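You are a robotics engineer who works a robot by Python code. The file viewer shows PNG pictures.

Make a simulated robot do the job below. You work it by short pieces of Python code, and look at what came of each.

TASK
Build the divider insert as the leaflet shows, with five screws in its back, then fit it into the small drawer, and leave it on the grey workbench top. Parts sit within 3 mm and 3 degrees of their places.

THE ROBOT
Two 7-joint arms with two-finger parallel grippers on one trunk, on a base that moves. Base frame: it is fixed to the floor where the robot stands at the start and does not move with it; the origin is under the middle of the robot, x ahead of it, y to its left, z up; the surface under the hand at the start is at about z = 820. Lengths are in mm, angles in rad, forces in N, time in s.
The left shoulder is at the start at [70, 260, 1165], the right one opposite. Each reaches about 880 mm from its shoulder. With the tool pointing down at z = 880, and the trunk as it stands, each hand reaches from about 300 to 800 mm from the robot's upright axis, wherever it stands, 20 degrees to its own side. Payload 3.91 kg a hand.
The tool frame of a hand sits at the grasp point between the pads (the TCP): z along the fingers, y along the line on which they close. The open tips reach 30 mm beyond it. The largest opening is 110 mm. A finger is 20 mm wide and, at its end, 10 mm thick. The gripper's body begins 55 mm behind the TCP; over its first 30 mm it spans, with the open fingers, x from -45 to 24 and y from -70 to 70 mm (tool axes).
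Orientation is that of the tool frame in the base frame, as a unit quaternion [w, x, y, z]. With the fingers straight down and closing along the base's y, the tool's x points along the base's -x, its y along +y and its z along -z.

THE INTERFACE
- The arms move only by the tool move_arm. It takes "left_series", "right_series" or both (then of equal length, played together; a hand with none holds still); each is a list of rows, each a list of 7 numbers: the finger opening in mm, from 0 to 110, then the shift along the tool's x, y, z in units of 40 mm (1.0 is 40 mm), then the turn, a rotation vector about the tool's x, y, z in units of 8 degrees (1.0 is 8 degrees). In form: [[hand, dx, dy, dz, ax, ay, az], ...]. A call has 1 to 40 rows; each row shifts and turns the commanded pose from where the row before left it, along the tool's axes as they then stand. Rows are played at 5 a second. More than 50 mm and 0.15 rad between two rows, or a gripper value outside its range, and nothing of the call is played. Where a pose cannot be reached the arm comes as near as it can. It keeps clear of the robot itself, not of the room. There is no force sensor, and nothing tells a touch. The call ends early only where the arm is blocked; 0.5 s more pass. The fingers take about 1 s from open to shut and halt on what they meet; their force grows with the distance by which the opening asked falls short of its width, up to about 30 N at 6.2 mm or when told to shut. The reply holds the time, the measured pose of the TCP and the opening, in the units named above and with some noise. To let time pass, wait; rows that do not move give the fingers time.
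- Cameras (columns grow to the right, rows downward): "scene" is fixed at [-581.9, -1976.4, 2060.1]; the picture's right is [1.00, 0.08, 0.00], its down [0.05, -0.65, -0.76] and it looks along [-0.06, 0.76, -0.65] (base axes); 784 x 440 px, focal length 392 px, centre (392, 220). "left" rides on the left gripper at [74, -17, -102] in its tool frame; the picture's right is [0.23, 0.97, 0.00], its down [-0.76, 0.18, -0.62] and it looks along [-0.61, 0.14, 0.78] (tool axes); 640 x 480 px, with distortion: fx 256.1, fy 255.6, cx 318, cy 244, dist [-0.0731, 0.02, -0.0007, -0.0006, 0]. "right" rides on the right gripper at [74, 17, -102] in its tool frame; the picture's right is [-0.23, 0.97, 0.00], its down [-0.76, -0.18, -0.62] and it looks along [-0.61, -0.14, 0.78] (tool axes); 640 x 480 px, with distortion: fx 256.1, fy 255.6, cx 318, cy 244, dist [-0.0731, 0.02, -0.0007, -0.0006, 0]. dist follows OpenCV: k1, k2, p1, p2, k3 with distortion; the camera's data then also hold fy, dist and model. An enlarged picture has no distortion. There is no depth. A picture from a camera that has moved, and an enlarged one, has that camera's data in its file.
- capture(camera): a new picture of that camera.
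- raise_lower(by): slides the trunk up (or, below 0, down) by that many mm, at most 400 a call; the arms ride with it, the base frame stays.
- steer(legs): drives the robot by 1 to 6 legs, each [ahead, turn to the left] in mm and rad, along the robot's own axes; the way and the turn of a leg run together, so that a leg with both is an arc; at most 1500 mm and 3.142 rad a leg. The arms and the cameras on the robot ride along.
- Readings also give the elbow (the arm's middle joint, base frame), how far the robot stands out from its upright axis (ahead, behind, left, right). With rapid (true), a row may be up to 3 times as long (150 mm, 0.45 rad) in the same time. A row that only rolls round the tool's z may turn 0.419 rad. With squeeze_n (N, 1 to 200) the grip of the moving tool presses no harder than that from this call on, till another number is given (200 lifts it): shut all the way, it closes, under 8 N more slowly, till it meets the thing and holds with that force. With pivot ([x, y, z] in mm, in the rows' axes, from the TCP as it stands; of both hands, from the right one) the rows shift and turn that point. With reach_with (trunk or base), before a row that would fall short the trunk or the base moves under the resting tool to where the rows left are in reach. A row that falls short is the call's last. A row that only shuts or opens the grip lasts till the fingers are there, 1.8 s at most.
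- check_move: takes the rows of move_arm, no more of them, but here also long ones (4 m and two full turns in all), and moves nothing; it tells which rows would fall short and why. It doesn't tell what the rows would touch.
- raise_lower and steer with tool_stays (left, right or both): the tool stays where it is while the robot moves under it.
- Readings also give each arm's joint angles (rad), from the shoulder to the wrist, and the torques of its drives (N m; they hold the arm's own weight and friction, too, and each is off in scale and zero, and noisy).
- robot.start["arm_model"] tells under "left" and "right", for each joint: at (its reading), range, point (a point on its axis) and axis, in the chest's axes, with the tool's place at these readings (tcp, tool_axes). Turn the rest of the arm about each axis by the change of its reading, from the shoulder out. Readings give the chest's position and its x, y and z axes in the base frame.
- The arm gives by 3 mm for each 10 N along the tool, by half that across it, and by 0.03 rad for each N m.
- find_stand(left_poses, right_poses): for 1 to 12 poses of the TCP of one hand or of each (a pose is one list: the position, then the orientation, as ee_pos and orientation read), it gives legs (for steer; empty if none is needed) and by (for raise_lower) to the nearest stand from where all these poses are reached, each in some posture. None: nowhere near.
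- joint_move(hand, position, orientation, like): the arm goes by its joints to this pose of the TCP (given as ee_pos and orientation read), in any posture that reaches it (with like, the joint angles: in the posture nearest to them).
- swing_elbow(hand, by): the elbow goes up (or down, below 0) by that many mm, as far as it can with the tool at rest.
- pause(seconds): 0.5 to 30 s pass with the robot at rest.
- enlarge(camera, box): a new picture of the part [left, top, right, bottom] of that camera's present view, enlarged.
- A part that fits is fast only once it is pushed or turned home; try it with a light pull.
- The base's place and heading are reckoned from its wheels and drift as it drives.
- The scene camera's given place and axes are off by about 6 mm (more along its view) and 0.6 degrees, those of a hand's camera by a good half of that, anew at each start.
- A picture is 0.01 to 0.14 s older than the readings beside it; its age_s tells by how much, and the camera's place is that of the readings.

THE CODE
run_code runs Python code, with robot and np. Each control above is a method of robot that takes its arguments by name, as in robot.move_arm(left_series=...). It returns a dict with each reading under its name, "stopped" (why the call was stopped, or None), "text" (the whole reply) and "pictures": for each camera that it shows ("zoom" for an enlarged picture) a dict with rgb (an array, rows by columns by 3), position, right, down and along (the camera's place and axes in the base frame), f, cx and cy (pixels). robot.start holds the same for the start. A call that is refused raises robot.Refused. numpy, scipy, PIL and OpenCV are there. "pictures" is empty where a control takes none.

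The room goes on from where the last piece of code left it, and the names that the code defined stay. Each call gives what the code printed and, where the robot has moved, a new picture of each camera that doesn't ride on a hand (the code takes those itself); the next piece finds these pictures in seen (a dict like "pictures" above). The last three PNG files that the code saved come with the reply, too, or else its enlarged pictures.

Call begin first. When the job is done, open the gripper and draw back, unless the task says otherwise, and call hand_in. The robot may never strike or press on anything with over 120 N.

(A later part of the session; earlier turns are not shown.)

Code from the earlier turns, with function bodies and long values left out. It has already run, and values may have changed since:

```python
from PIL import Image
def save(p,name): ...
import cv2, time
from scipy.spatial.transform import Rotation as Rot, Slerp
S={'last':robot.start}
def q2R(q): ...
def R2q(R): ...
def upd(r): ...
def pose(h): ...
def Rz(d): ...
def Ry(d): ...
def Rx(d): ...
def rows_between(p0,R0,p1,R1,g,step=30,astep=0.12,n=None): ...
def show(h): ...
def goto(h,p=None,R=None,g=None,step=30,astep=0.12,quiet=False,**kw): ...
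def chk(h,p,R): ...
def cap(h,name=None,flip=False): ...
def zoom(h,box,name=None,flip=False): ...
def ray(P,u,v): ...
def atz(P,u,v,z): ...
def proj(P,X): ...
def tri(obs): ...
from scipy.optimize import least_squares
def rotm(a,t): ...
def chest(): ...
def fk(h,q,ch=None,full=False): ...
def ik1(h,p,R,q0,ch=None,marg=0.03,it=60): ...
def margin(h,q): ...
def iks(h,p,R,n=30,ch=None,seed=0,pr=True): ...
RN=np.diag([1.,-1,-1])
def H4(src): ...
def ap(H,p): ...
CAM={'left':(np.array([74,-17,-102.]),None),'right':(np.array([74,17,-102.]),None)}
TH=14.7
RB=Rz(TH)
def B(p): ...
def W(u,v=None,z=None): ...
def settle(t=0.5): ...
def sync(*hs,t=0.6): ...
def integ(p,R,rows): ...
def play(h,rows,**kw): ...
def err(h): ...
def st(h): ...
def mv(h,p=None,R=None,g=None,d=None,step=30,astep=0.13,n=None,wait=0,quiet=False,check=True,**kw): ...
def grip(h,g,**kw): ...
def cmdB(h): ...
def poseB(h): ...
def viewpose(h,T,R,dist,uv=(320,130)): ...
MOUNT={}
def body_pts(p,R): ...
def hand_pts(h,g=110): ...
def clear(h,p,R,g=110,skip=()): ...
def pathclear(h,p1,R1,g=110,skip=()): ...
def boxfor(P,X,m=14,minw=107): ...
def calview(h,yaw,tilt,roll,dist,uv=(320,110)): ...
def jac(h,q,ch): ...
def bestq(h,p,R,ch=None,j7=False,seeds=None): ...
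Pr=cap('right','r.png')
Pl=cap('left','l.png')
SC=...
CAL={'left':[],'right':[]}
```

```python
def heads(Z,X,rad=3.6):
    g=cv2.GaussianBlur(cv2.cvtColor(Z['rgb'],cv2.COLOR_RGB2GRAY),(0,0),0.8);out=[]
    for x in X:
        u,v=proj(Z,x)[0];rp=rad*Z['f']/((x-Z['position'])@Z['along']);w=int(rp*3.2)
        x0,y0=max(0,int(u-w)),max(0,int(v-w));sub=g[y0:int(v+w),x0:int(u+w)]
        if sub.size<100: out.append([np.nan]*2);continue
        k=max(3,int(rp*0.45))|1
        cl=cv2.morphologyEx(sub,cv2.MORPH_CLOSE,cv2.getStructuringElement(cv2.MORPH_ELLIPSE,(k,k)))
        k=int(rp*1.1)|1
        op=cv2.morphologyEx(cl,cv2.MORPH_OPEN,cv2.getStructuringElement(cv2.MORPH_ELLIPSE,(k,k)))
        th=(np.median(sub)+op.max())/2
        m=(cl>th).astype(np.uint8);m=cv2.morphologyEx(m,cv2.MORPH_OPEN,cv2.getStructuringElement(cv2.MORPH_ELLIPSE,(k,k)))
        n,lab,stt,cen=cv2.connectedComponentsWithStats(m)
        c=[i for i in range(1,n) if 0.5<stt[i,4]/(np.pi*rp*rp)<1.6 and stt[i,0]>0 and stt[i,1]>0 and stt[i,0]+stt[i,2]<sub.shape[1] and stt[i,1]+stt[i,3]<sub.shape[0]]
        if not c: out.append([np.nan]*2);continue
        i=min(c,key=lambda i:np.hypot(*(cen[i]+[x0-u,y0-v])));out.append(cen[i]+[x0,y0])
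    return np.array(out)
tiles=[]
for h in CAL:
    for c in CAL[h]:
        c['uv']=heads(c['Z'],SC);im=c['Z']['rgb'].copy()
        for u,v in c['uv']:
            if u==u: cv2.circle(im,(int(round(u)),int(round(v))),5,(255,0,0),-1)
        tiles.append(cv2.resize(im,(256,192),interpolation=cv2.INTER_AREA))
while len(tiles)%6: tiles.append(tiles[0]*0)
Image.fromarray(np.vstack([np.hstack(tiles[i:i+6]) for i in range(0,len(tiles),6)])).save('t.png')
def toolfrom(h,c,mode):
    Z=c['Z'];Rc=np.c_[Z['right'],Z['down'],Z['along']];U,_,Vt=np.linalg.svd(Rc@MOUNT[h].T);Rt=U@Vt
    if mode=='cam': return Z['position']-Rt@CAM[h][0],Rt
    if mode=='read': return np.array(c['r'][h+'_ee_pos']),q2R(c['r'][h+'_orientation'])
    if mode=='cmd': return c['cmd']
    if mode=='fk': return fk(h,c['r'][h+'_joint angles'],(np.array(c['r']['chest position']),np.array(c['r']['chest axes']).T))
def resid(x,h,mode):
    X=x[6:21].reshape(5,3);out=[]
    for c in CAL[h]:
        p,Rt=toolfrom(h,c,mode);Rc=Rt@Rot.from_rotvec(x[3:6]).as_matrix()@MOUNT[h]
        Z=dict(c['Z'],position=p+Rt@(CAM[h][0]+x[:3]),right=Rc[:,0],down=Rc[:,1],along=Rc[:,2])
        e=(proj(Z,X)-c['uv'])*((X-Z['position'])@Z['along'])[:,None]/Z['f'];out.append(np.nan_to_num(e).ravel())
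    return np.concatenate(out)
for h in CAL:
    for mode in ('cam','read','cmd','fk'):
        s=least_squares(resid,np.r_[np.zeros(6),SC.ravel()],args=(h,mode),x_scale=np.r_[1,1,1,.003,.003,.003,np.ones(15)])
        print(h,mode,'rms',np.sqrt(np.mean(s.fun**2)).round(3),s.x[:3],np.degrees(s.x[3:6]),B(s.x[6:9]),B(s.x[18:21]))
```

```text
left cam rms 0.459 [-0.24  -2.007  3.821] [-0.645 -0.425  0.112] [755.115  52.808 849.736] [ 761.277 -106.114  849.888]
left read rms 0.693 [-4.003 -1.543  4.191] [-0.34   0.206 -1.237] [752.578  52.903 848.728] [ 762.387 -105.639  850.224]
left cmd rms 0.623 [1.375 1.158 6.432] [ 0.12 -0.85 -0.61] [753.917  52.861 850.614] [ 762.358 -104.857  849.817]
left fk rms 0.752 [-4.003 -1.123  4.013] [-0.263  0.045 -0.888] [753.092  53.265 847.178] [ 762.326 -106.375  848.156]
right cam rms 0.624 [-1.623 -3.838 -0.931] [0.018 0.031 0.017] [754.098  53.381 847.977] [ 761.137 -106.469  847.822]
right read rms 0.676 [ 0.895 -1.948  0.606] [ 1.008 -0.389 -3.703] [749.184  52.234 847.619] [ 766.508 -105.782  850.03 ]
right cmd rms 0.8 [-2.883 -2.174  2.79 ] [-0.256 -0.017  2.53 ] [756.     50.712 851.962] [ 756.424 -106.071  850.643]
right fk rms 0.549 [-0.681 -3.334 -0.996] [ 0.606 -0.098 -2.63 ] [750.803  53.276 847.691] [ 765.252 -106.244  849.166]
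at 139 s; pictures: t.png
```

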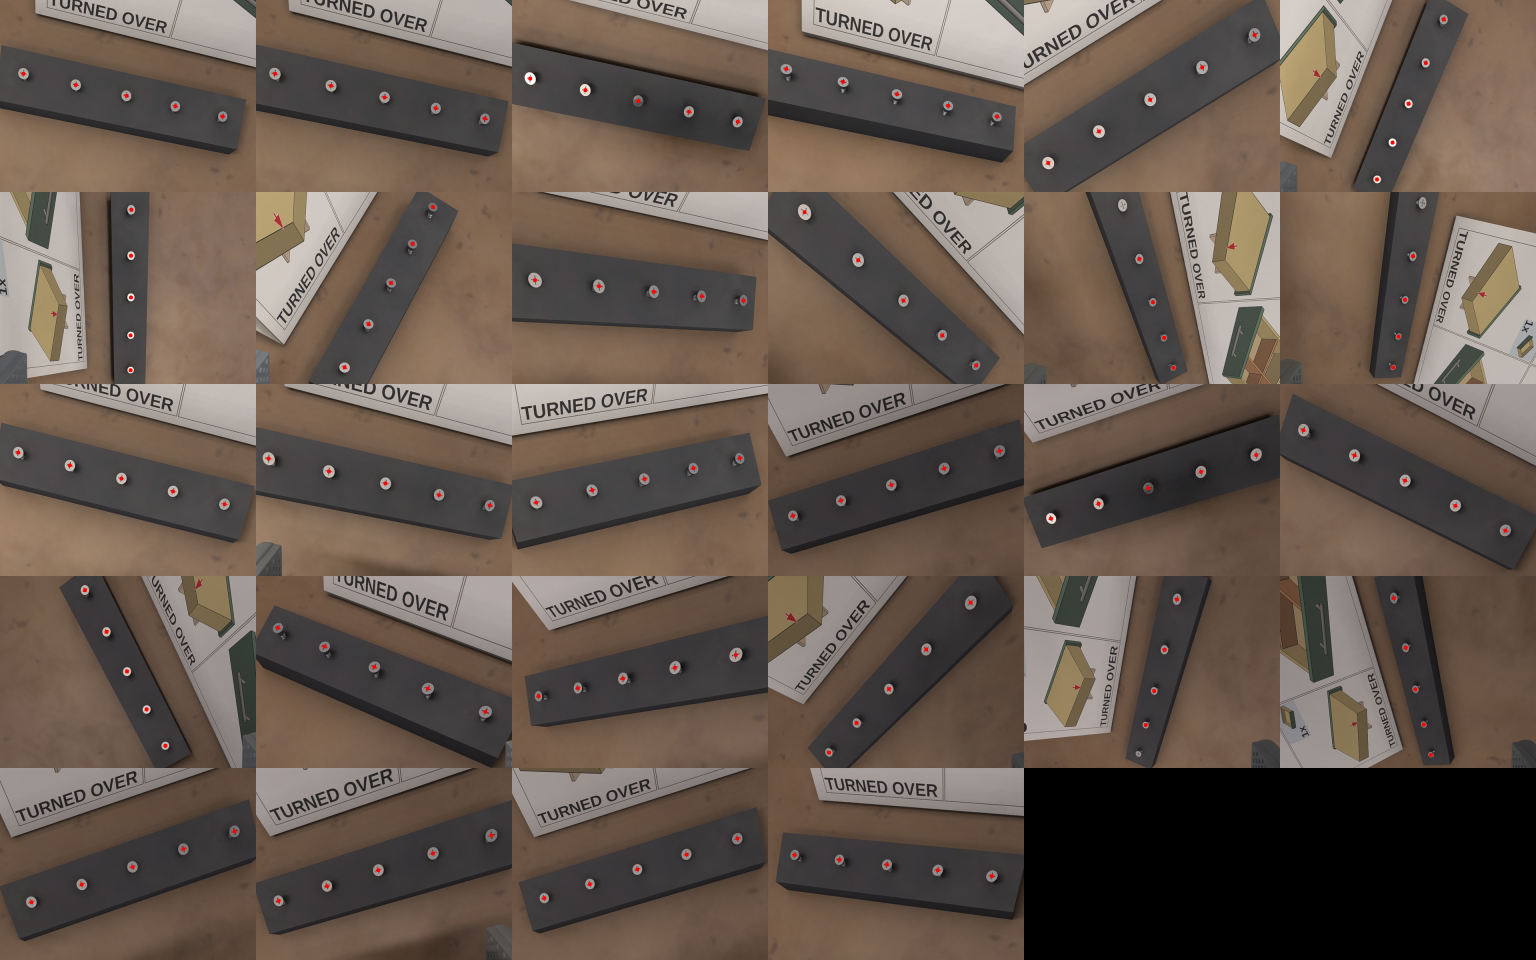

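```python
MASK={}
MASK['right']=np.full((480,640),255,np.uint8);cv2.fillPoly(MASK['right'],[np.int32([[20,480],[95,370],[120,310],[150,285],[210,200],[245,205],[240,265],[225,285],[440,255],[412,190],[412,158],[450,160],[480,185],[545,235],[570,265],[585,310],[640,355],[640,480]])],0)
MASK['left']=np.full((480,640),255,np.uint8);cv2.fillPoly(MASK['left'],[np.int32([[0,385],[45,345],[35,305],[90,245],[160,185],[205,158],[226,165],[224,210],[195,262],[415,292],[394,235],[412,204],[440,215],[470,255],[505,310],[560,385],[615,480],[0,480]])],0)
VIEWS=[(h,c) for h in CAL for c in CAL[h]]
sift=cv2.SIFT_create(contrastThreshold=0.012)
def normpts(P,uv):
    uv=np.asarray(uv,float).reshape(-1,2)
    if 'dist' in P:
        K=np.array([[P['f'],0,P['cx']],[0,P['fy'],P['cy']],[0,0,1]])
        return cv2.undistortPointsIter(uv[:,None],K,np.array(P['dist'],float),None,None,(3,50,1e-9))[:,0]
    return (uv-[P['cx'],P['cy']])/P['f']
F=[]
for h,c in VIEWS:
    g=cv2.cvtColor(c['P']['rgb'],cv2.COLOR_RGB2GRAY)
    kp,de=cv2.SIFT_create(0,3,0.012,10,1.6,enable_precise_upscale=True).detectAndCompute(g,MASK[h])
    de=np.sqrt(de/de.sum(1,keepdims=True));uv=np.array([k.pt for k in kp]);sz=np.array([k.size for k in kp]);ok=sz<12
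    F.append(dict(n=normpts(c['P'],uv[ok]),de=de[ok],uv=uv[ok]))
print([len(f['n']) for f in F])
def camRC(P): return np.c_[P['right'],P['down'],P['along']],np.array(P['position'])
par={}
def find(a):
    while par.setdefault(a,a)!=a: a=par[a]
    return a
nm=0
for i in range(len(F)):
    Ri,Ci=camRC(VIEWS[i][1]['P']);di=np.c_[F[i]['n'],np.ones(len(F[i]['n']))]@Ri.T;di/=np.linalg.norm(di,axis=1,keepdims=True)
    for j in range(i):
        Rj,Cj=camRC(VIEWS[j][1]['P']);dj=np.c_[F[j]['n'],np.ones(len(F[j]['n']))]@Rj.T;dj/=np.linalg.norm(dj,axis=1,keepdims=True)
        D=F[i]['de']@F[j]['de'].T;o=np.argsort(-D,1)[:,:2];a=np.arange(len(D))
        d1=np.sqrt(np.maximum(0,2-2*D[a,o[:,0]]));d2=np.sqrt(np.maximum(0,2-2*D[a,o[:,1]]))
        ok=(d1<0.72*d2)&(D.argmax(0)[o[:,0]]==a)
        for a_ in a[ok]:
            b_=o[a_,0];n=np.cross(di[a_],dj[b_])
            if abs((Ci-Cj)@n)/np.linalg.norm(n)<8: par[find((i,a_))]=find((j,b_));nm+=1
tr={}
for k in list(par): tr.setdefault(find(k),[]).append(k)
TR=[t for t in tr.values() if len(t)>=3 and len(set(i for i,_ in t))==len(t)]
print(nm,len(TR),sum(map(len,TR)))
```

```text
[469, 334, 345, 345, 308, 364, 265, 260, 379, 535, 462, 495, 332, 336, 338, 276, 354, 375, 520, 336, 485, 299, 275, 399, 303, 266, 346, 339]
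10026 443 2492
at 139 s; pictures: none, as the robot has not moved
```

```python
from scipy.sparse import lil_matrix
R0s=[];C0s=[]
for h,c in VIEWS:
    Rc,C=camRC(c['Z']);U,_,Vt=np.linalg.svd(Rc);R0s.append(U@Vt);C0s.append(C)
R0s=np.array(R0s);C0s=np.array(C0s);NV=len(VIEWS)
ob=[];X0=[]
for t in TR:
    X,e=tri([(VIEWS[i][1]['P'],*F[i]['uv'][a]) for i,a in t])
    ds=np.array([(X-C0s[i])/np.linalg.norm(X-C0s[i]) for i,a in t])
    if max(e)>12 or (ds@ds.T).min()>0.99 or np.linalg.norm(X-SC[2])>900: continue
    for i,a in t: ob.append([i,len(X0),*F[i]['n'][a],256/0.35])
    X0.append(X)
ks=len(X0)
for k in range(5):
    for i,(h,c) in enumerate(VIEWS):
        if c['uv'][k,0]==c['uv'][k,0]: ob.append([i,len(X0),*normpts(c['Z'],c['uv'][k])[0],c['Z']['f']/0.6])
    X0.append(SC[k]+[0,0,6])
ob=np.array(ob);X0=np.array(X0);oi=ob[:,0].astype(int);oj=ob[:,1].astype(int)
TOOL=[toolfrom(h,c,'cam') for h,c in VIEWS];hi=np.array([h=='right' for h,c in VIEWS]).astype(int)
TP=np.array([t[0] for t in TOOL]);TRm=np.array([t[1] for t in TOOL])
def unpack(x):
    v=x[12:12+6*NV].reshape(NV,6);return x[:12].reshape(2,6),C0s+v[:,:3],Rot.from_rotvec(v[:,3:]/500).as_matrix()@R0s,X0+x[12+6*NV:].reshape(-1,3)
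def ba(x):
    m,C,Rc,X=unpack(x);Y=np.einsum('nji,nj->ni',Rc[oi],X[oj]-C[oi]);e=(Y[:,:2]/Y[:,2:]-ob[:,2:4])*ob[:,4:5]
    Cp=C0s+np.einsum('nij,nj->ni',TRm,m[hi,:3]);Rp=TRm@Rot.from_rotvec(m[hi,3:]/500).as_matrix()@TRm.transpose(0,2,1)@R0s
    pr=np.c_[(C-Cp)/0.8,Rot.from_matrix(Rc@Rp.transpose(0,2,1)).as_rotvec()/0.002]
    return np.r_[e.ravel(),pr.ravel()]
nx=12+6*NV+3*len(X0);Sp=lil_matrix((2*len(ob)+6*NV,nx),dtype=int)
for k in range(len(ob)):
    Sp[2*k:2*k+2,12+6*oi[k]:18+6*oi[k]]=1;Sp[2*k:2*k+2,12+6*NV+3*oj[k]:15+6*NV+3*oj[k]]=1
for i in range(NV):
    Sp[2*len(ob)+6*i:2*len(ob)+6*i+6,12+6*i:18+6*i]=1;Sp[2*len(ob)+6*i:2*len(ob)+6*i+6,6*hi[i]:6*hi[i]+6]=1
from scipy.optimize._numdiff import approx_derivative,group_columns
import scipy.sparse as sp, scipy.sparse.linalg as spl
Sp=Sp.tocsr();grp=group_columns(Sp);x=np.zeros(nx)
for it in range(25):
    f=ba(x);J=approx_derivative(ba,x,method='2-point',abs_step=1e-4,sparsity=(Sp,grp))
    e=np.hypot(f[:2*len(ob):2],f[1:2*len(ob):2]);cs=10 if it<3 else 1.5;w=np.r_[np.repeat(1/(1+(e/cs)**2),2),np.ones(6*NV)]
    A=(J.T@sp.diags(w)@J+1e-6*sp.eye(nx)).tocsc();x=x-spl.spsolve(A,J.T@(w*f))
print('median px',np.median(e)*0.35,'screws',np.median(e[oj>=ks]))
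m,Cb,Rb,Xb=unpack(x);print(m[:,:3],np.degrees(m[:,3:]/500))
print([B(a) for a in Xb[ks:]],np.linalg.norm(np.diff(Xb[ks:],axis=0),axis=1))
for hh,h in enumerate(('left','right')):
    idx=np.where(hi==hh)[0];E={}
    for mode in ('cam','read','cmd','fk'):
        ee=[]
        for i in idx:
            Rt=Rb[i]@(Rot.from_rotvec(m[hh,3:]/500).as_matrix()@MOUNT[h]).T;pt=Cb[i]-Rt@(CAM[h][0]+m[hh,:3])
            p,Rr=toolfrom(h,VIEWS[i][1],mode);ee.append(np.r_[B(p-pt),B(np.degrees(Rot.from_matrix(Rr@Rt.T).as_rotvec()))])
        E[mode]=np.array(ee);print(h,mode,'mean',E[mode].mean(0).round(2),'sd',E[mode].std(0).round(2))
    print(np.c_[E['cam'],E['read'],E['fk']].round(2))
Xz=np.array([B(a) for a in Xb]);t=Xz[(abs(Xz[:,2]-822)<5)&(Xz[:,1]>-250)&(Xz[:,1]<150)&(Xz[:,0]<790)];print('table',len(t),np.median(t[:,2]))
```

```text
median px 0.219813721479549 screws 0.6313494542615634
[[-1.376 -0.539  3.47 ]
 [-0.284 -3.307 -0.672]] [[-0.342 -0.308 -0.193]
 [ 0.113 -0.179 -0.051]]
[array([754.149,  52.853, 848.731]), array([755.95 ,  13.002, 848.877]), array([757.78 , -26.816, 848.921]), array([759.555, -66.64 , 849.056]), array([ 761.377, -106.455,  849.119])] [39.892 39.86  39.863 39.857]
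left cam mean [ 0.14 -0.04  0.05  0.   -0.   -0.  ] sd [0.41 0.46 0.42 0.05 0.04 0.04]
left read mean [-0.5   0.28  0.24  0.02  0.02 -0.04] sd [0.77 0.59 0.62 0.06 0.1  0.09]
left cmd mean [-0.04  0.27  0.82  0.15 -0.   -0.09] sd [0.39 0.52 0.77 0.11 0.12 0.09]
left fk mean [-0.17  0.22  0.52  0.02 -0.01  0.  ] sd [0.87 0.63 0.64 0.08 0.08 0.05]
[[-0.2   0.11  0.24  0.02 -0.1  -0.06 -1.11  1.14 -0.48  0.03 -0.08 -0.01 -1.95 -0.31  0.48  0.01 -0.17  0.05]
 [ 0.18 -0.62  0.15 -0.05 -0.02  0.06 -0.08 -0.98  0.31 -0.   -0.04 -0.05  0.56  0.08  0.28 -0.1   0.04  0.04]
 [-0.32 -0.01 -0.33  0.05 -0.01  0.04 -1.26  0.42  0.21  0.06 -0.08 -0.11  0.9  -0.36  1.17 -0.01 -0.06 -0.01]
 [ 0.18 -0.22  0.36  0.01  0.01 -0.04 -1.24  0.02  1.37  0.1   0.03 -0.07  0.03  0.48  0.25  0.02  0.14 -0.04]
 [ 0.23  0.71  0.35  0.01 -0.05  0.01  0.39  0.6  -0.89  0.05 -0.04  0.08 -1.66  0.65 -0.14  0.09 -0.05  0.01]
 [ 0.3   0.88  1.1   0.08  0.03 -0.04  0.85  1.07  0.41 -0.09  0.04  0.02  0.13  0.96  0.61 -0.    0.07 -0.02]
 [ 0.08 -0.24 -0.62  0.04  0.05  0.04 -0.67  0.57  1.03  0.08  0.1  -0.16 -0.04 -0.53  2.33 -0.07  0.    0.01]
 [-0.18  0.11  0.23 -0.1  -0.04 -0.02 -0.14  0.44 -0.27 -0.13 -0.02 -0.22 -0.49  0.51 -0.12 -0.19 -0.01 -0.03]
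 [ 0.3  -0.48 -0.16  0.06  0.05  0.01 -0.55  0.22 -0.22  0.12 -0.04  0.09 -0.24  1.27  0.04  0.08  0.05  0.12]
 [-0.31 -0.75 -0.43 -0.1   0.04  0.02  0.25  0.29  0.28 -0.02  0.15 -0.07 -1.   -0.43  0.72  0.03  0.04 -0.02]
 [-0.48  0.11  0.1  -0.02  0.03  0.05  0.39 -0.24  0.76  0.05  0.26  0.01  0.46  0.5   1.33  0.1   0.11  0.03]
 [ 0.78 -0.36 -0.5   0.01 -0.01 -0.06 -0.91 -0.95  1.22  0.03  0.03 -0.05 -0.73  1.39  0.24  0.07 -0.02 -0.12]
 [ 0.87 -0.1  -0.07  0.06 -0.04  0.02 -1.08  0.64  0.09  0.05 -0.09  0.08 -0.4  -0.17 -0.15  0.07 -0.11  0.05]
 [-0.18 -0.36  0.3  -0.    0.04 -0.1  -0.31  0.28  0.1  -0.04 -0.08  0.02  1.29 -0.35  0.44  0.02 -0.09 -0.07]
 [ 0.8   0.63 -0.04 -0.   -0.01  0.   -2.06  0.59 -0.37  0.03  0.16 -0.08  0.6  -0.35  0.29  0.1  -0.07  0.02]]
right cam mean [-0.16  0.03 -0.06 -0.01  0.    0.  ] sd [0.46 0.68 0.4  0.06 0.06 0.06]
right read mean [ 0.34  0.44  0.41 -0.02 -0.01 -0.01] sd [0.66 0.7  0.64 0.08 0.09 0.06]
right cmd mean [-0.68  0.02  1.76 -0.09  0.09  0.06] sd [0.82 0.77 0.77 0.1  0.14 0.15]
right fk mean [ 0.2   0.16  0.84 -0.01 -0.07  0.02] sd [0.55 0.63 0.51 0.03 0.08 0.06]
[[-1.01  0.88  1.07  0.01 -0.08  0.03  0.02  2.46 -0.14 -0.06 -0.12 -0.06 -0.52 -0.22  0.7   0.02 -0.13 -0.01]
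 [-0.33  0.06  0.14  0.02 -0.04  0.06  0.79 -0.25 -0.31  0.04 -0.06 -0.04 -0.06  0.2   1.26 -0.04 -0.2   0.1 ]
 [-0.18  0.2   0.    0.    0.05 -0.02 -0.29 -0.08  1.1  -0.08  0.09 -0.03 -0.6   1.07  1.3   0.02  0.02  0.01]
 [ 0.01  0.92 -0.47 -0.04 -0.06  0.01 -0.72  0.57 -0.13 -0.06 -0.03  0.05  0.38  0.22 -0.01  0.01 -0.07 -0.02]
 [ 0.01 -0.71 -0.23 -0.06  0.07 -0.06 -0.32  0.42  0.92  0.11 -0.03 -0.07  1.02  0.43  0.73  0.06 -0.05 -0.09]
 [ 0.46 -0.1   0.01  0.04 -0.05  0.15  0.22  0.49  0.07  0.09 -0.13  0.11  0.98 -0.82  0.72 -0.02 -0.16  0.03]
 [-0.22 -0.51  0.14 -0.1  -0.03  0.    0.18  1.08  0.31 -0.09  0.15 -0.11 -0.46 -0.49  1.02 -0.01 -0.02  0.04]
 [-0.99 -1.26 -0.28 -0.11  0.06 -0.02  0.89 -0.04  0.92 -0.1   0.09 -0.    0.25 -0.4   0.78 -0.05  0.07  0.02]
 [ 0.43 -0.1  -0.17  0.04  0.04 -0.08 -0.07 -0.05 -0.46 -0.15 -0.05  0.   -0.37 -0.49  0.89 -0.04 -0.12 -0.08]
 [ 0.01 -0.8  -0.56 -0.01 -0.02 -0.03  0.07  0.08 -0.14 -0.05  0.02  0.03  0.24  0.9   1.08 -0.01 -0.06  0.09]
 [ 0.35  1.03 -0.31  0.06 -0.01 -0.04  0.66  0.64  0.4   0.04 -0.1   0.02  0.63  1.29 -0.25 -0.04 -0.1  -0.  ]
 [-0.65  0.51  0.18  0.08  0.01  0.01  1.33  0.63  1.29  0.03 -0.06  0.03  0.25  0.55  0.84 -0.02 -0.13  0.08]
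 [ 0.    0.21 -0.32  0.01  0.12  0.03  1.67 -0.25  1.52  0.04  0.08 -0.03  0.85 -0.1   1.81  0.    0.04  0.09]]
table 46 820.1485311120734
at 139 s; pictures: none, as the robot has not moved
```

```python
def fuse(h,c):
    a,b,f=[toolfrom(h,c,m_) for m_ in ('cam','read','fk')]
    p=0.5*a[0]+0.3*b[0]+0.2*(f[0]-[0,0,0.4])
    Rt=Rot.from_matrix([a[1],b[1],f[1]]).mean([0.55,0.15,0.3]).as_matrix()
    return p,Rt
TOOL=[fuse(h,c) for h,c in VIEWS];TP=np.array([t[0] for t in TOOL]);TRm=np.array([t[1] for t in TOOL])
MO=np.array([MOUNT['left'],MOUNT['right']]);CO=np.array([CAM['left'][0],CAM['right'][0]])
def ba(x):
    m,C,Rc,X=unpack(x);Y=np.einsum('nji,nj->ni',Rc[oi],X[oj]-C[oi]);e=(Y[:,:2]/Y[:,2:]-ob[:,2:4])*ob[:,4:5]
    Cp=TP+np.einsum('nij,nj->ni',TRm,CO[hi]+m[hi,:3]);Rp=TRm@Rot.from_rotvec(m[hi,3:]/500).as_matrix()@MO[hi]
    pr=np.c_[(C-Cp)/0.4,Rot.from_matrix(Rc@Rp.transpose(0,2,1)).as_rotvec()/0.0008]
    return np.r_[e.ravel(),pr.ravel()]
for it in range(12):
    f=ba(x);J=approx_derivative(ba,x,method='2-point',abs_step=1e-4,sparsity=(Sp,grp))
    e=np.hypot(f[:2*len(ob):2],f[1:2*len(ob):2]);w=np.r_[np.repeat(1/(1+(e/1.5)**2),2),np.ones(6*NV)]
    A=(J.T@sp.diags(w)@J+1e-6*sp.eye(nx)).tocsc();x=x-spl.spsolve(A,J.T@(w*f))
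m,Cb,Rb,Xb=unpack(x);print(m[:,:3],np.degrees(m[:,3:]/500));print('prior res sd',f[2*len(ob):].reshape(-1,6).std(0)*[.4,.4,.4,.046,.046,.046])
cov=np.array([spl.spsolve(A,np.eye(nx)[i])[i] for i in range(12)]);print('sd',np.sqrt(cov))
SCB=np.array([B(a) for a in Xb[ks:]]);print(SCB,np.linalg.norm(np.diff(SCB,axis=0),axis=1))
HE={h:(CO[i]+m[i,:3],Rot.from_rotvec(m[i,3:]/500).as_matrix()@MO[i]) for i,h in enumerate(('left','right'))}
def fix(h,Z):
    """corrected camera, in the bench frame"""
    r={k:v for k,v in S['last'].items() if k!='pictures'}
    p,Rt=fuse(h,dict(Z=Z,r=r));p=B(p);Rt=RB.T@Rt;Rc=Rt@HE[h][1]
    return dict(Z,position=p+Rt@HE[h][0],right=Rc[:,0],down=Rc[:,1],along=Rc[:,2],tp=p,tR=Rt,h=h,w=r[h+'_width'])
def shot(h,name=None):
    return fix(h,cap(h,name))
def zshot(h,box,name=None):
    return fix(h,zoom(h,box,name))
def zat(h,X,name=None,m=14,minw=107,P=None):
    P=P or shot(h);return zshot(h,boxfor(P,X,m,minw),name)
def draw(P,name,pts=(),lines=(),sc=1,col=(255,0,0),grid=False):
    im=np.ascontiguousarray(P['rgb']).copy()
    if sc!=1: im=cv2.resize(im,None,fx=sc,fy=sc,interpolation=cv2.INTER_CUBIC)
    T=lambda X:np.int32(np.round(((proj(P,X)+.5)*sc-.5)*16))
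    for X in pts:
        u=T(X)[0];cv2.circle(im,(int(u[0]),int(u[1])),40,col,1,cv2.LINE_AA,4)
    for l in lines:
        l=np.array(l,float);l=np.vstack([np.linspace(a,b,8) for a,b in zip(l[:-1],l[1:])]);cv2.polylines(im,[T(l)],False,col,1,cv2.LINE_AA,4)
    if name: Image.fromarray(im).save(name)
    return im
def padlines(P):
    return [[P['tp']+P['tR']@np.array(a) for a in [(10,s*P['w']/2,-25),(10,s*P['w']/2,30),(-10,s*P['w']/2,30),(-10,s*P['w']/2,-25)]] for s in (1,-1)]
import pickle;pickle.dump(dict(HE=HE,SCB=SCB),open('cal.pkl','wb'))
for h in ('left','right'):
    grip(h,20);settle();P=shot(h);Z=zat(h,np.vstack(padlines(P)),P=P);draw(Z,h+'.png',lines=padlines(Z),sc=1.5);print(Z['w'])
```

```text
[[-1.182 -0.52   3.321]
 [-0.516 -3.029 -0.91 ]] [[-0.335 -0.32  -0.196]
 [ 0.13  -0.196 -0.033]]
prior res sd [0.26  0.326 0.251 0.029 0.018 0.03 ]
sd [0.236 0.206 0.74  0.295 0.224 0.494 0.259 0.217 0.743 0.305 0.282 0.497]
[[ 754.126   53.075  848.573]
 [ 755.935   13.157  848.694]
 [ 757.774  -26.734  848.71 ]
 [ 759.557  -66.634  848.822]
 [ 761.388 -106.53   848.857]] [39.959 39.933 39.941 39.938]
20.5
20.2
at 144 s; pictures: scene, left.png, right.png
```

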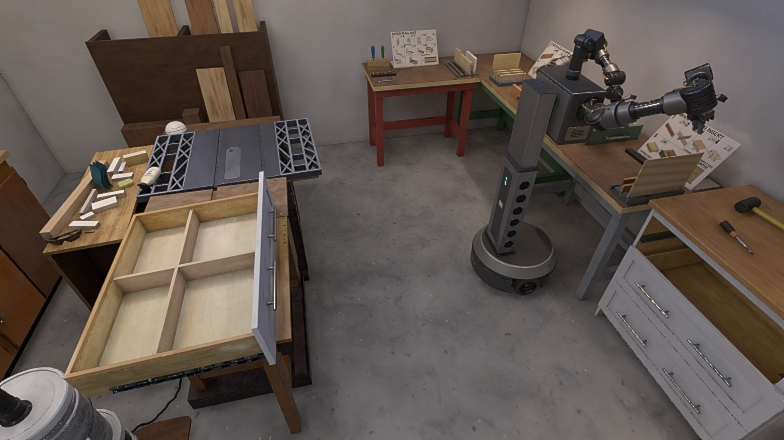

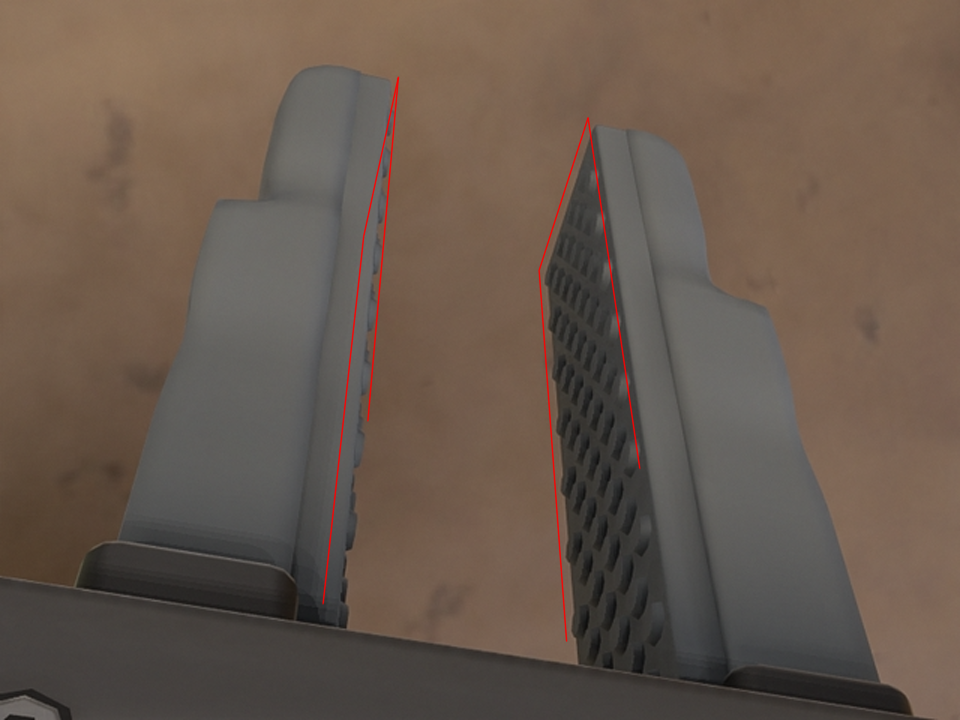

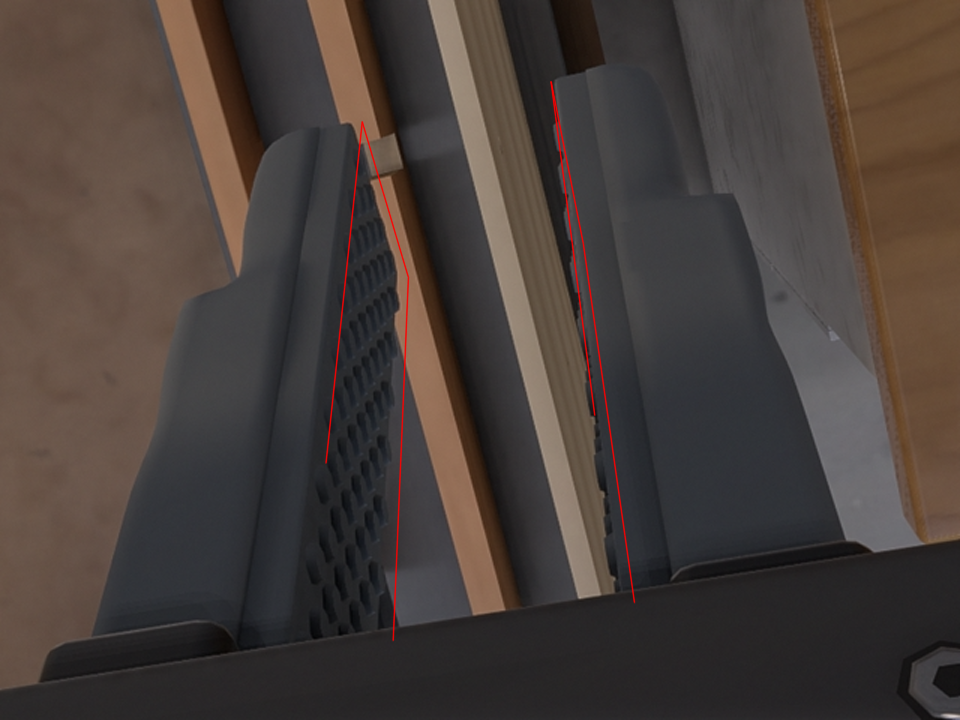

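```python
mv('left',[600,60,1080],Rz(-90)@Ry(-70)@RN,g=110,wait=1)
A1=shot('left','l.png')
mv('right',[520,-320,1230],Ry(-20)@RN,g=110,wait=1)
A2=shot('right','r.png')
```

```text
L B [ 599.1   59.6 1079.5] x [-0.   -0.34  0.94] z [ 0.    -0.941 -0.338] w 109.7 err [-0.9 -0.4 -0.5] [-0.27 -0.1  -0.02] q [ 1.61  0.81 -1.99  1.95 -0.05  0.39 -1.86]
R B [ 521.8 -320.5 1229.6] x [ 0.94 -0.    0.34] z [ 0.342  0.003 -0.94 ] w 109.9 err [ 1.8 -0.5 -0.4] [ 0.22  0.   -0.08] q [ 2.61  0.79 -2.06  2.39 -1.24  0.34 -0.04]
at 149 s; pictures: scene, l.png, r.png
```

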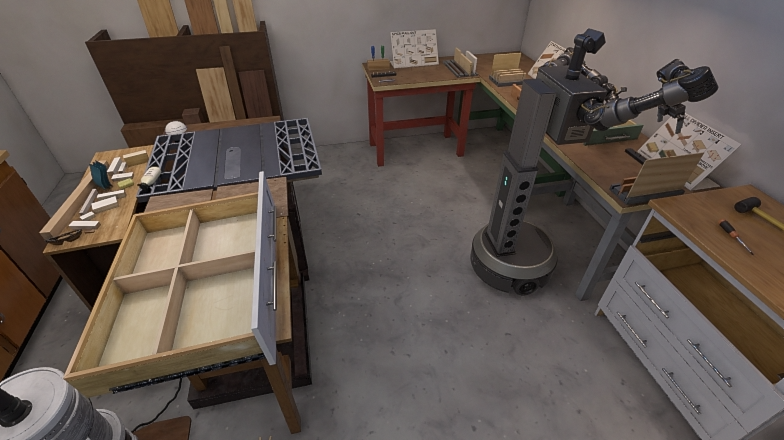

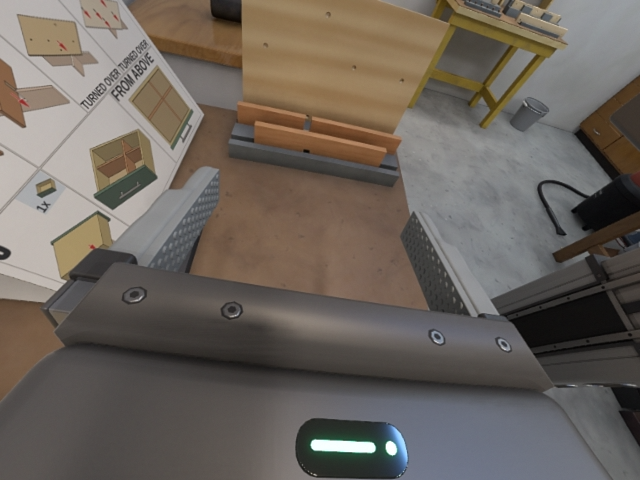

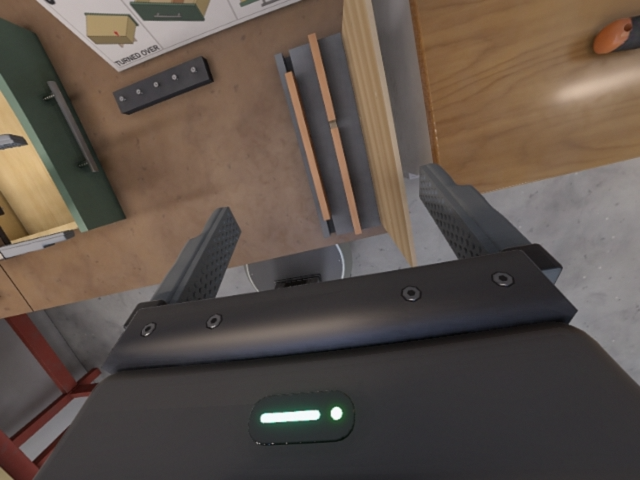

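```python
A3=zshot('right',[200,20,500,245],'z1.png')
A4=zshot('left',[215,60,415,210],'z2.png')
mv('left',[600,90,1080],Rz(-90)@Ry(-88)@RN,wait=1)
A5=shot('left');A6=zshot('left',[200,10,470,250],'z3.png')
```

```text
L B [ 598.9   90.1 1079.1] x [-0.   -0.04  1.  ] z [-0.001 -0.999 -0.035] w 109.7 err [-1.1  0.1 -0.9] [ 0.01 -0.09 -0.05] q [ 1.41  0.89 -1.94  1.87  0.24  0.6  -1.89]
at 151 s; pictures: scene, z1.png, z2.png, z3.png
```

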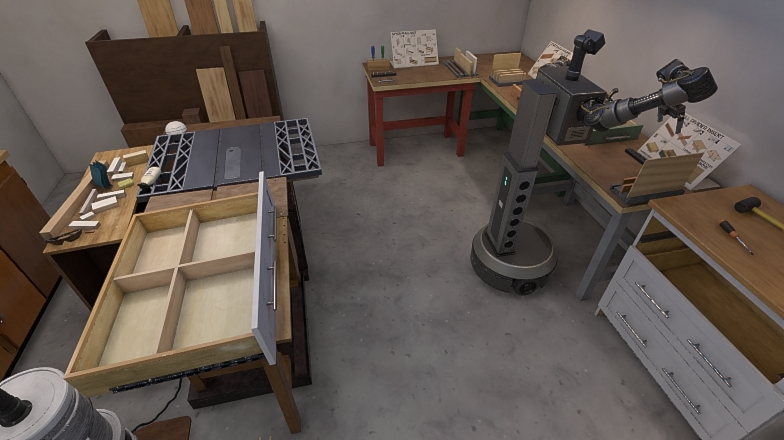

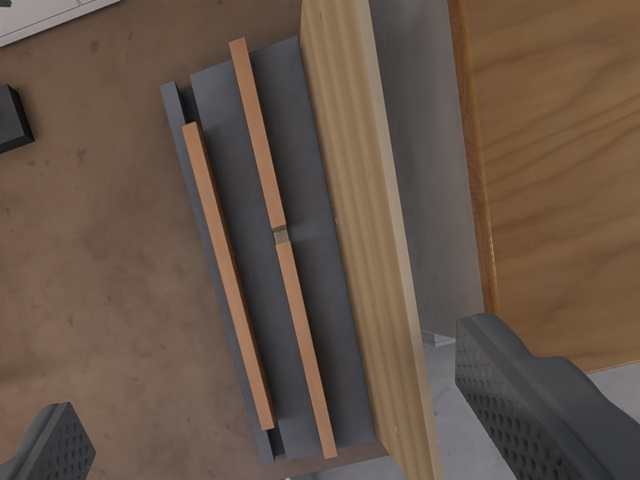

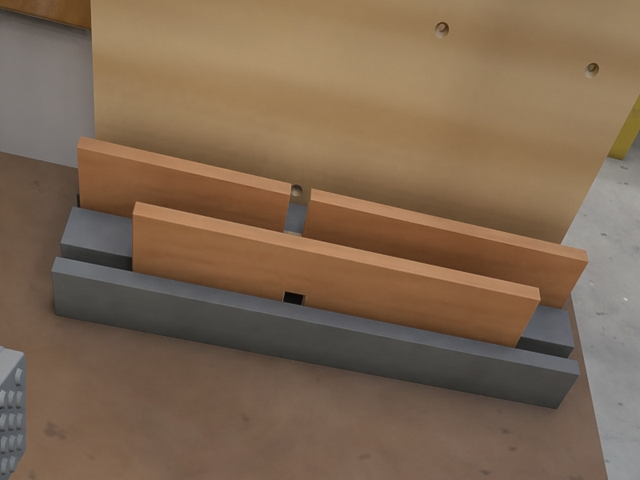

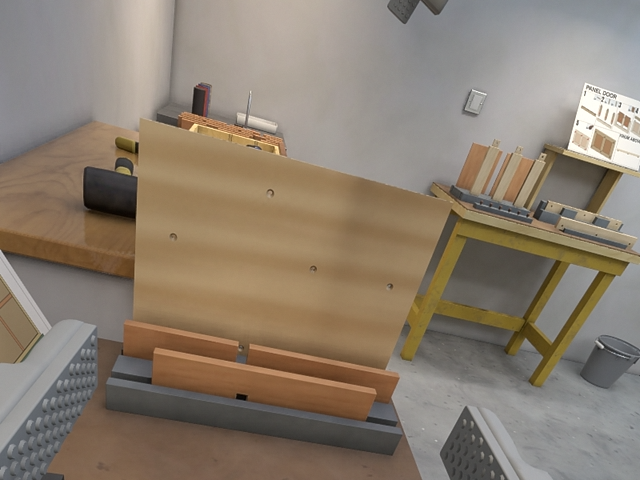

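```python
from scipy.ndimage import map_coordinates
def boxsegs(c,Rm,size):
    """edges of a box: (a,b,n1,n2) with the two face normals"""
    out=[];hs=np.array(size)/2
    for ax in range(3):
        o=[k for k in range(3) if k!=ax]
        for s1 in (-1,1):
            for s2 in (-1,1):
                m_=s1*hs[o[0]]*Rm[:,o[0]]+s2*hs[o[1]]*Rm[:,o[1]]
                out.append((c+m_-hs[ax]*Rm[:,ax],c+m_+hs[ax]*Rm[:,ax],s1*Rm[:,o[0]],s2*Rm[:,o[1]]))
    return out
def occluded(C,X,boxes,eps=0.6):
    occ=np.zeros(len(X),bool)
    for c,Rm,size in boxes:
        o=(C-c)@Rm;d=(X-C)@Rm;hs=np.array(size)/2-eps
        with np.errstate(all='ignore'):
            t1=(-hs-o)/d;t2=(hs-o)/d
        tn=np.minimum(t1,t2).max(1);tf=np.maximum(t1,t2).min(1)
        occ|=(tn<tf)&(tn<1)&(tf>0)
    return occ
def handboxes(p,Rt,w):
    bx=[(p+Rt@[-10,0,-125],Rt,[80,150,150])]
    for s in (1,-1): bx.append((p+Rt@[0,s*(w/2+8),-13],Rt,[25,21,91]))
    return bx
def bx(u,v,z,yaw,size,pitch=0,roll=0): return (np.array([u,v,z],float),Rz(yaw)@Ry(pitch)@Rx(roll),np.array(size,float))
def edgefit(views,model,x0,free=None,occ=(),search=(8,4,2.5),ds=3.0,thr=2.0,names=None,pr=True,segs=None,shift=0):
    """model(x)-> list of boxes"""
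    x=np.array(x0,float);free=list(range(len(x))) if free is None else free
    SG=segs or (lambda x:[s for b in model(x) for s in boxsegs(*b)])
    ims=[cv2.GaussianBlur(P['rgb'].astype(np.float32),(0,0),0.8) for P in views]
    sh=np.zeros((len(views),3))
    for sr in search:
        D=[];sg=SG(x)
        for vi,P in enumerate(views):
            C=P['position'];ob_=list(model(x))+list(occ)+handboxes(P['tp'],P['tR'],P['w'])+list(P.get('occ',[]))
            for si,(a,b,n1,n2) in enumerate(sg):
                Ln=np.linalg.norm(b-a);n=max(3,int(Ln/ds));t=(np.arange(n)+1)/(n+1);X=a+t[:,None]*(b-a)+sh[vi]
                dv=(C-X)/np.linalg.norm(C-X,axis=1,keepdims=True)
                ok=(np.maximum(dv@n1,dv@n2)>0.05)&~occluded(C,X,ob_)&((X-C)@P['along']>20)
                if not ok.any(): continue
                X=X[ok];t=t[ok];uv=proj(P,X);tg=proj(P,X+(b-a)/Ln*0.1)-uv;tg/=np.linalg.norm(tg,axis=1,keepdims=True);nr=np.c_[-tg[:,1],tg[:,0]]
                H_,W_=P['rgb'].shape[:2];ok=(uv[:,0]>sr+2)&(uv[:,0]<W_-sr-3)&(uv[:,1]>sr+2)&(uv[:,1]<H_-sr-3)
                if not ok.any(): continue
                uv,nr,tg,t,X=uv[ok],nr[ok],tg[ok],t[ok],X[ok];k=np.arange(-sr-0.5,sr+0.51,0.25);prof=0
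                for o in (-1.5,0,1.5):
                    Q=uv[:,None]+nr[:,None]*k[None,:,None]+o*tg[:,None]
                    prof=prof+np.stack([map_coordinates(ims[vi][...,c_],[Q[...,1],Q[...,0]],order=1) for c_ in range(3)],-1)/3
                g=np.linalg.norm(prof[:,4:]-prof[:,:-4],axis=2);kk=k[2:-2]
                gw=g*np.exp(-0.5*(kk/(sr*0.9))**2);j=gw.argmax(1)
                for i in range(len(uv)):
                    jj=j[i]
                    while 0<jj<len(kk)-1 and max(g[i,jj-1],g[i,jj+1])>g[i,jj]: jj+=1 if g[i,jj+1]>g[i,jj-1] else -1
                    if 0<jj<len(kk)-1 and g[i,jj]>thr:
                        lo,hi_=max(0,jj-3),min(len(kk),jj+4);w=np.maximum(0,g[i,lo:hi_]-0.7*g[i,jj]);off=(w*kk[lo:hi_]).sum()/w.sum()
                        D.append([vi,si,t[i],*(uv[i]+nr[i]*off),*nr[i],min(1,g[i,jj]/12)])
        D=np.array(D);vi_=D[:,0].astype(int);si_=D[:,1].astype(int);nf=len(free)
        def res(y):
            xx=x.copy();xx[free]=y[:nf];sg=SG(xx);A_=np.array([s[0] for s in sg]);B_=np.array([s[1] for s in sg]);X=A_[si_]+D[:,2:3]*(B_[si_]-A_[si_]);e=np.zeros(len(D))
            s_=y[nf:].reshape(-1,3) if shift else sh
            for vi,P in enumerate(views):
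                m_=vi_==vi
                if m_.any(): e[m_]=((proj(P,X[m_]+s_[vi])-D[m_,3:5])*D[m_,5:7]).sum(1)
            return np.r_[e*D[:,7],(y[:nf]-np.array(x0,float)[free])*0.01,y[nf:]*2]
        s=least_squares(res,np.r_[x[free],sh.ravel()] if shift else x[free],loss='cauchy',f_scale=max(0.5,sr/5));x[free]=s.x[:nf]
        if shift: sh=s.x[nf:].reshape(-1,3)
    if pr: print('fit',x.round(2),'n',len(D),'med px',np.median(abs(s.fun[:len(D)]/D[:,7])).round(2),sh.round(1).tolist() if shift else '')
    if names:
        for P,nm in zip(views,names):
            if nm: drawboxes(P,nm,model(x),occ,segs=SG(x))
    return x
def drawboxes(P,name,boxes,occ=(),sc=1.5,segs=None,pts=()):
    im=draw(P,None,pts=pts,sc=sc,col=(0,255,0));C=P['position'];ob_=list(boxes)+list(occ)+handboxes(P['tp'],P['tR'],P['w'])
    for a,b,n1,n2 in segs or [s for b in boxes for s in boxsegs(*b)]:
        X=np.linspace(a,b,max(3,int(np.linalg.norm(b-a)/2)));X=X[~occluded(C,X,ob_)&((X-C)@P['along']>20)]
        if len(X):
            for u in (proj(P,X)+.5)*sc-.5:
                if abs(u).max()<5000: cv2.circle(im,(int(u[0]*16),int(u[1]*16)),14,(255,0,0),-1,cv2.LINE_AA,4)
    if name: Image.fromarray(im).save(name)
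    return im
for k,o in dict(cf=[(A3,182,126),(A4,133,216)],cn=[(A3,262,430),(A4,541,303)],lf=[(A3,229,42),(A4,78,148)],ln=[(A3,325,458),(A4,588,261)],ls1=[(A3,274,227),(A4,289,194)],ls2=[(A3,276,245),(A4,310,198)],rk=[(A3,161,85),(A4,52,269)],rk2=[(A3,262,463),(A4,579,375)],bt=[(A2,411,267),(A6,450,205)]).items():
    print(k,*tri(o))
```

```text
cf [ 698.29  -274.44   890.234] [0.45, 0.45]
cn [ 448.548 -285.258  889.997] [0.43, 0.43]
lf [ 740.472 -322.357  891.821] [0.53, 0.53]
ln [ 411.901 -337.575  892.103] [0.03, 0.03]
ls1 [ 613.036 -330.086  891.109] [0.12, 0.12]
ls2 [ 599.648 -329.065  892.557] [0.33, 0.33]
rk [ 742.358 -259.846  852.848] [0.1, 0.1]
rk2 [ 405.195 -273.751  852.188] [1.1, 1.1]
bt [ 417.48  -393.237 1074.296] [0.04, 0.04]
at 151 s; pictures: none, as the robot has not moved
```

```python
def rackmodel(x):
    # cross: u,v,top,yaw,len,th | long: u,v,top,yaw,len,th,slot | back: u,v,top,yaw,len,th,roll
    cu,cv,ct,cy,cl,cth,lu,lv,lt,ly,ll,lth,ls,sw,bu,bv,bt,by,bl,bth,br=x
    o=[bx(cu,cv,ct-30,cy,[cl,cth,60])]
    d=Rz(ly)[:,0];c=np.array([lu,lv,lt-30])
    for a,b in ((-ll/2,ls-sw/2),(ls+sw/2,ll/2)): o.append((c+d*(a+b)/2,Rz(ly),np.array([b-a,lth,60])))
    Rm=Rz(by)@Rx(br);o.append((np.array([bu,bv,bt])-Rm[:,2]*123,Rm,np.array([bl,bth,246])))
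    return o
RACK=[bx(577,-331,836,2.4,[338,130,33])]
x0=[573.4,-285.5,890,2.5,250,12,576.2,-335.5,891,2.5,329,12,30.5,13,582,-388,1074,2.5,329,6,0]
xr=edgefit([A3,A4,A6,A2],rackmodel,x0,occ=RACK,search=(5,3,2),names=['z1.png','z2.png','z3.png',None])
```

```text
fit [ 574.31 -285.31  892.      2.62  248.82   11.89  576.72 -335.38  892.27    2.61  329.3    12.14   29.88   12.8   579.45 -389.63 1077.13    2.63  329.94
    5.18    0.98] n 2657 med px 0.13
at 151 s; pictures: z1.png, z2.png, z3.png
```

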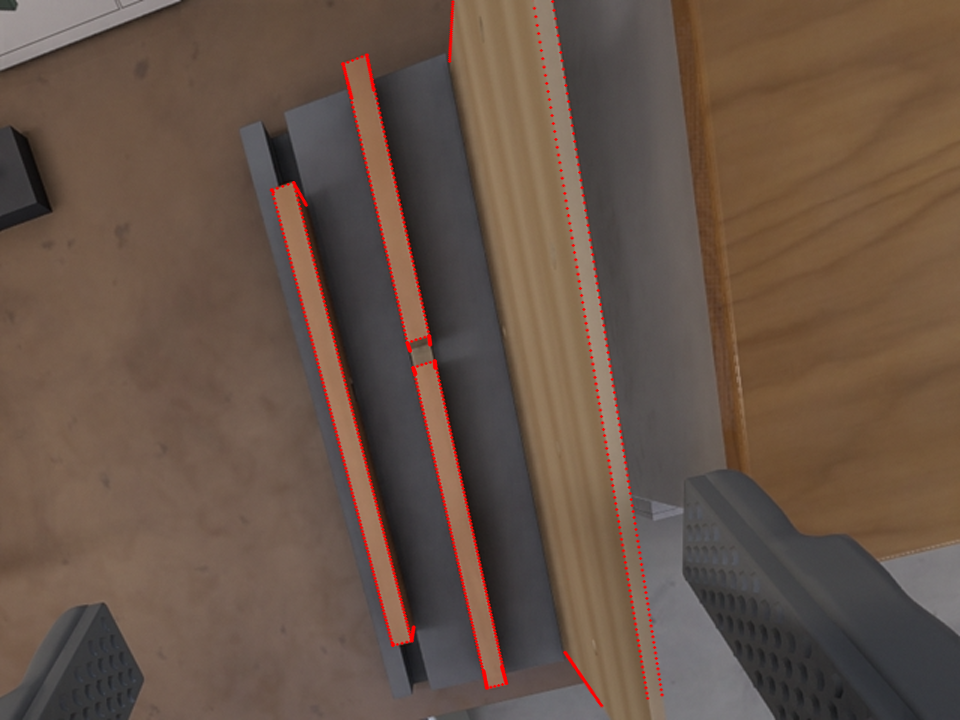

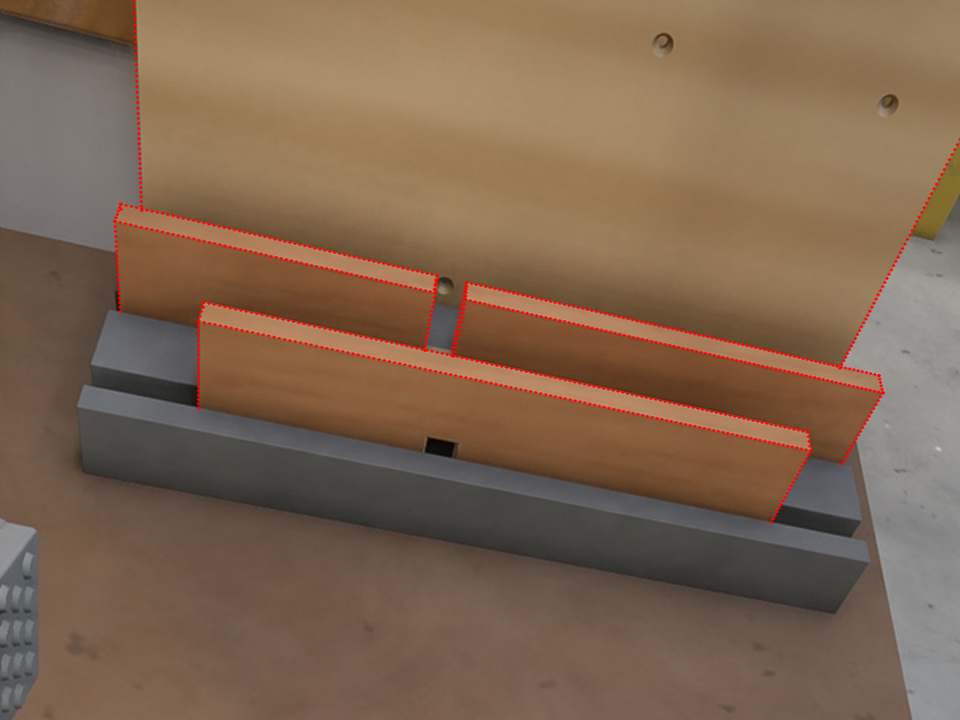

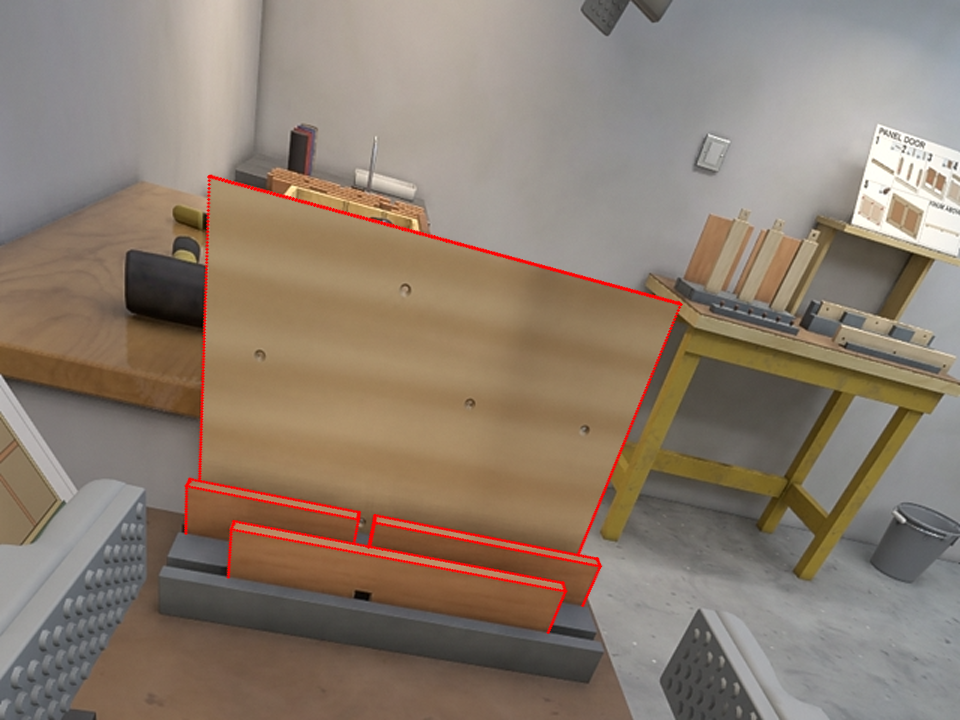

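```python
def onplane(P,u,v,c,n):
    o,d=ray(P,u,v);return o+d*((c-o)@n)/(d@n)
bs=rackmodel(xr)
c,Rm,sz=bs[0]
for uv in [(285,291),(305,295)]: print('cross slot',(onplane(A4,*uv,c+Rm[:,1]*6,Rm[:,1])-c)@Rm, onplane(A4,*uv,c+Rm[:,1]*6,Rm[:,1]))
c,Rm,sz=bs[3]
for P,uv in [(A6,(173,236.5)),(A6,(270,193)),(A6,(313,268.5)),(A6,(389.5,286.5)),(A4,(296,190)),(A4,(441.5,29.5)),(A4,(591.5,69.5))]: print('hole',(onplane(P,*uv,c+Rm[:,1]*2.6,Rm[:,1])-c)@Rm-[0,0,123])
mv('left',[640,250,1130],Rz(-30)@Ry(-35)@RN)
mv('left',[640,350,1130],Rz(0)@Ry(-30)@RN,wait=1)
D1=shot('left','l.png')
mv('right',[600,-150,1220],Rz(30)@Ry(-35)@RN)
mv('right',[680,0,1150],Rz(75)@Ry(-50)@RN,wait=1)
D2=shot('right','r.png')
```

```text
cross slot [31.021  6.    -0.994] [ 605.028 -277.903  861.001]
cross slot [18.369  6.    -0.963] [ 592.39  -278.481  861.032]
hole [124.993   2.6   -99.487]
hole [ 29.859   2.6   -34.72 ]
hole [-34.885   2.6   -99.314]
hole [-130.089    2.6    -99.787]
hole [  29.475    2.6   -214.833]
hole [-35.458   2.6   -99.821]
hole [-130.098    2.6    -99.682]
L B [ 639.1  249.6 1128.8] x [ 0.71 -0.41  0.58] z [ 0.497 -0.291 -0.818] w 109.7 err [-0.9 -0.4 -1.2] [-0.24 -0.02 -0.07] q [ 2.14  0.96 -2.04  2.17 -0.91 -0.11 -0.9 ]
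L B [ 638.1  349.3 1129.8] x [ 0.87 -0.    0.5 ] z [ 0.501 -0.001 -0.866] w 109.7 err [-1.9 -0.7 -0.2] [ 0.03 -0.04 -0.18] q [ 2.22  1.   -2.11  2.12 -1.16 -0.17 -0.5 ]
R B [ 600.6 -149.5 1219.1] x [0.71 0.41 0.57] z [ 0.496  0.291 -0.818] w 109.9 err [ 0.6  0.5 -0.9] [ 0.14 -0.01  0.23] q [ 2.34  0.52 -1.92  2.23 -0.97 -0.02 -0.33]
R B [ 680.2   -0.4 1150.3] x [0.17 0.62 0.77] z [ 0.205  0.74  -0.64 ] w 109.9 err [ 0.2 -0.4  0.3] [ 0.12 -0.31 -0.27] q [ 1.88  0.39 -1.9   1.74 -0.44  0.13 -1.36]
at 162 s; pictures: scene, l.png, r.png
```

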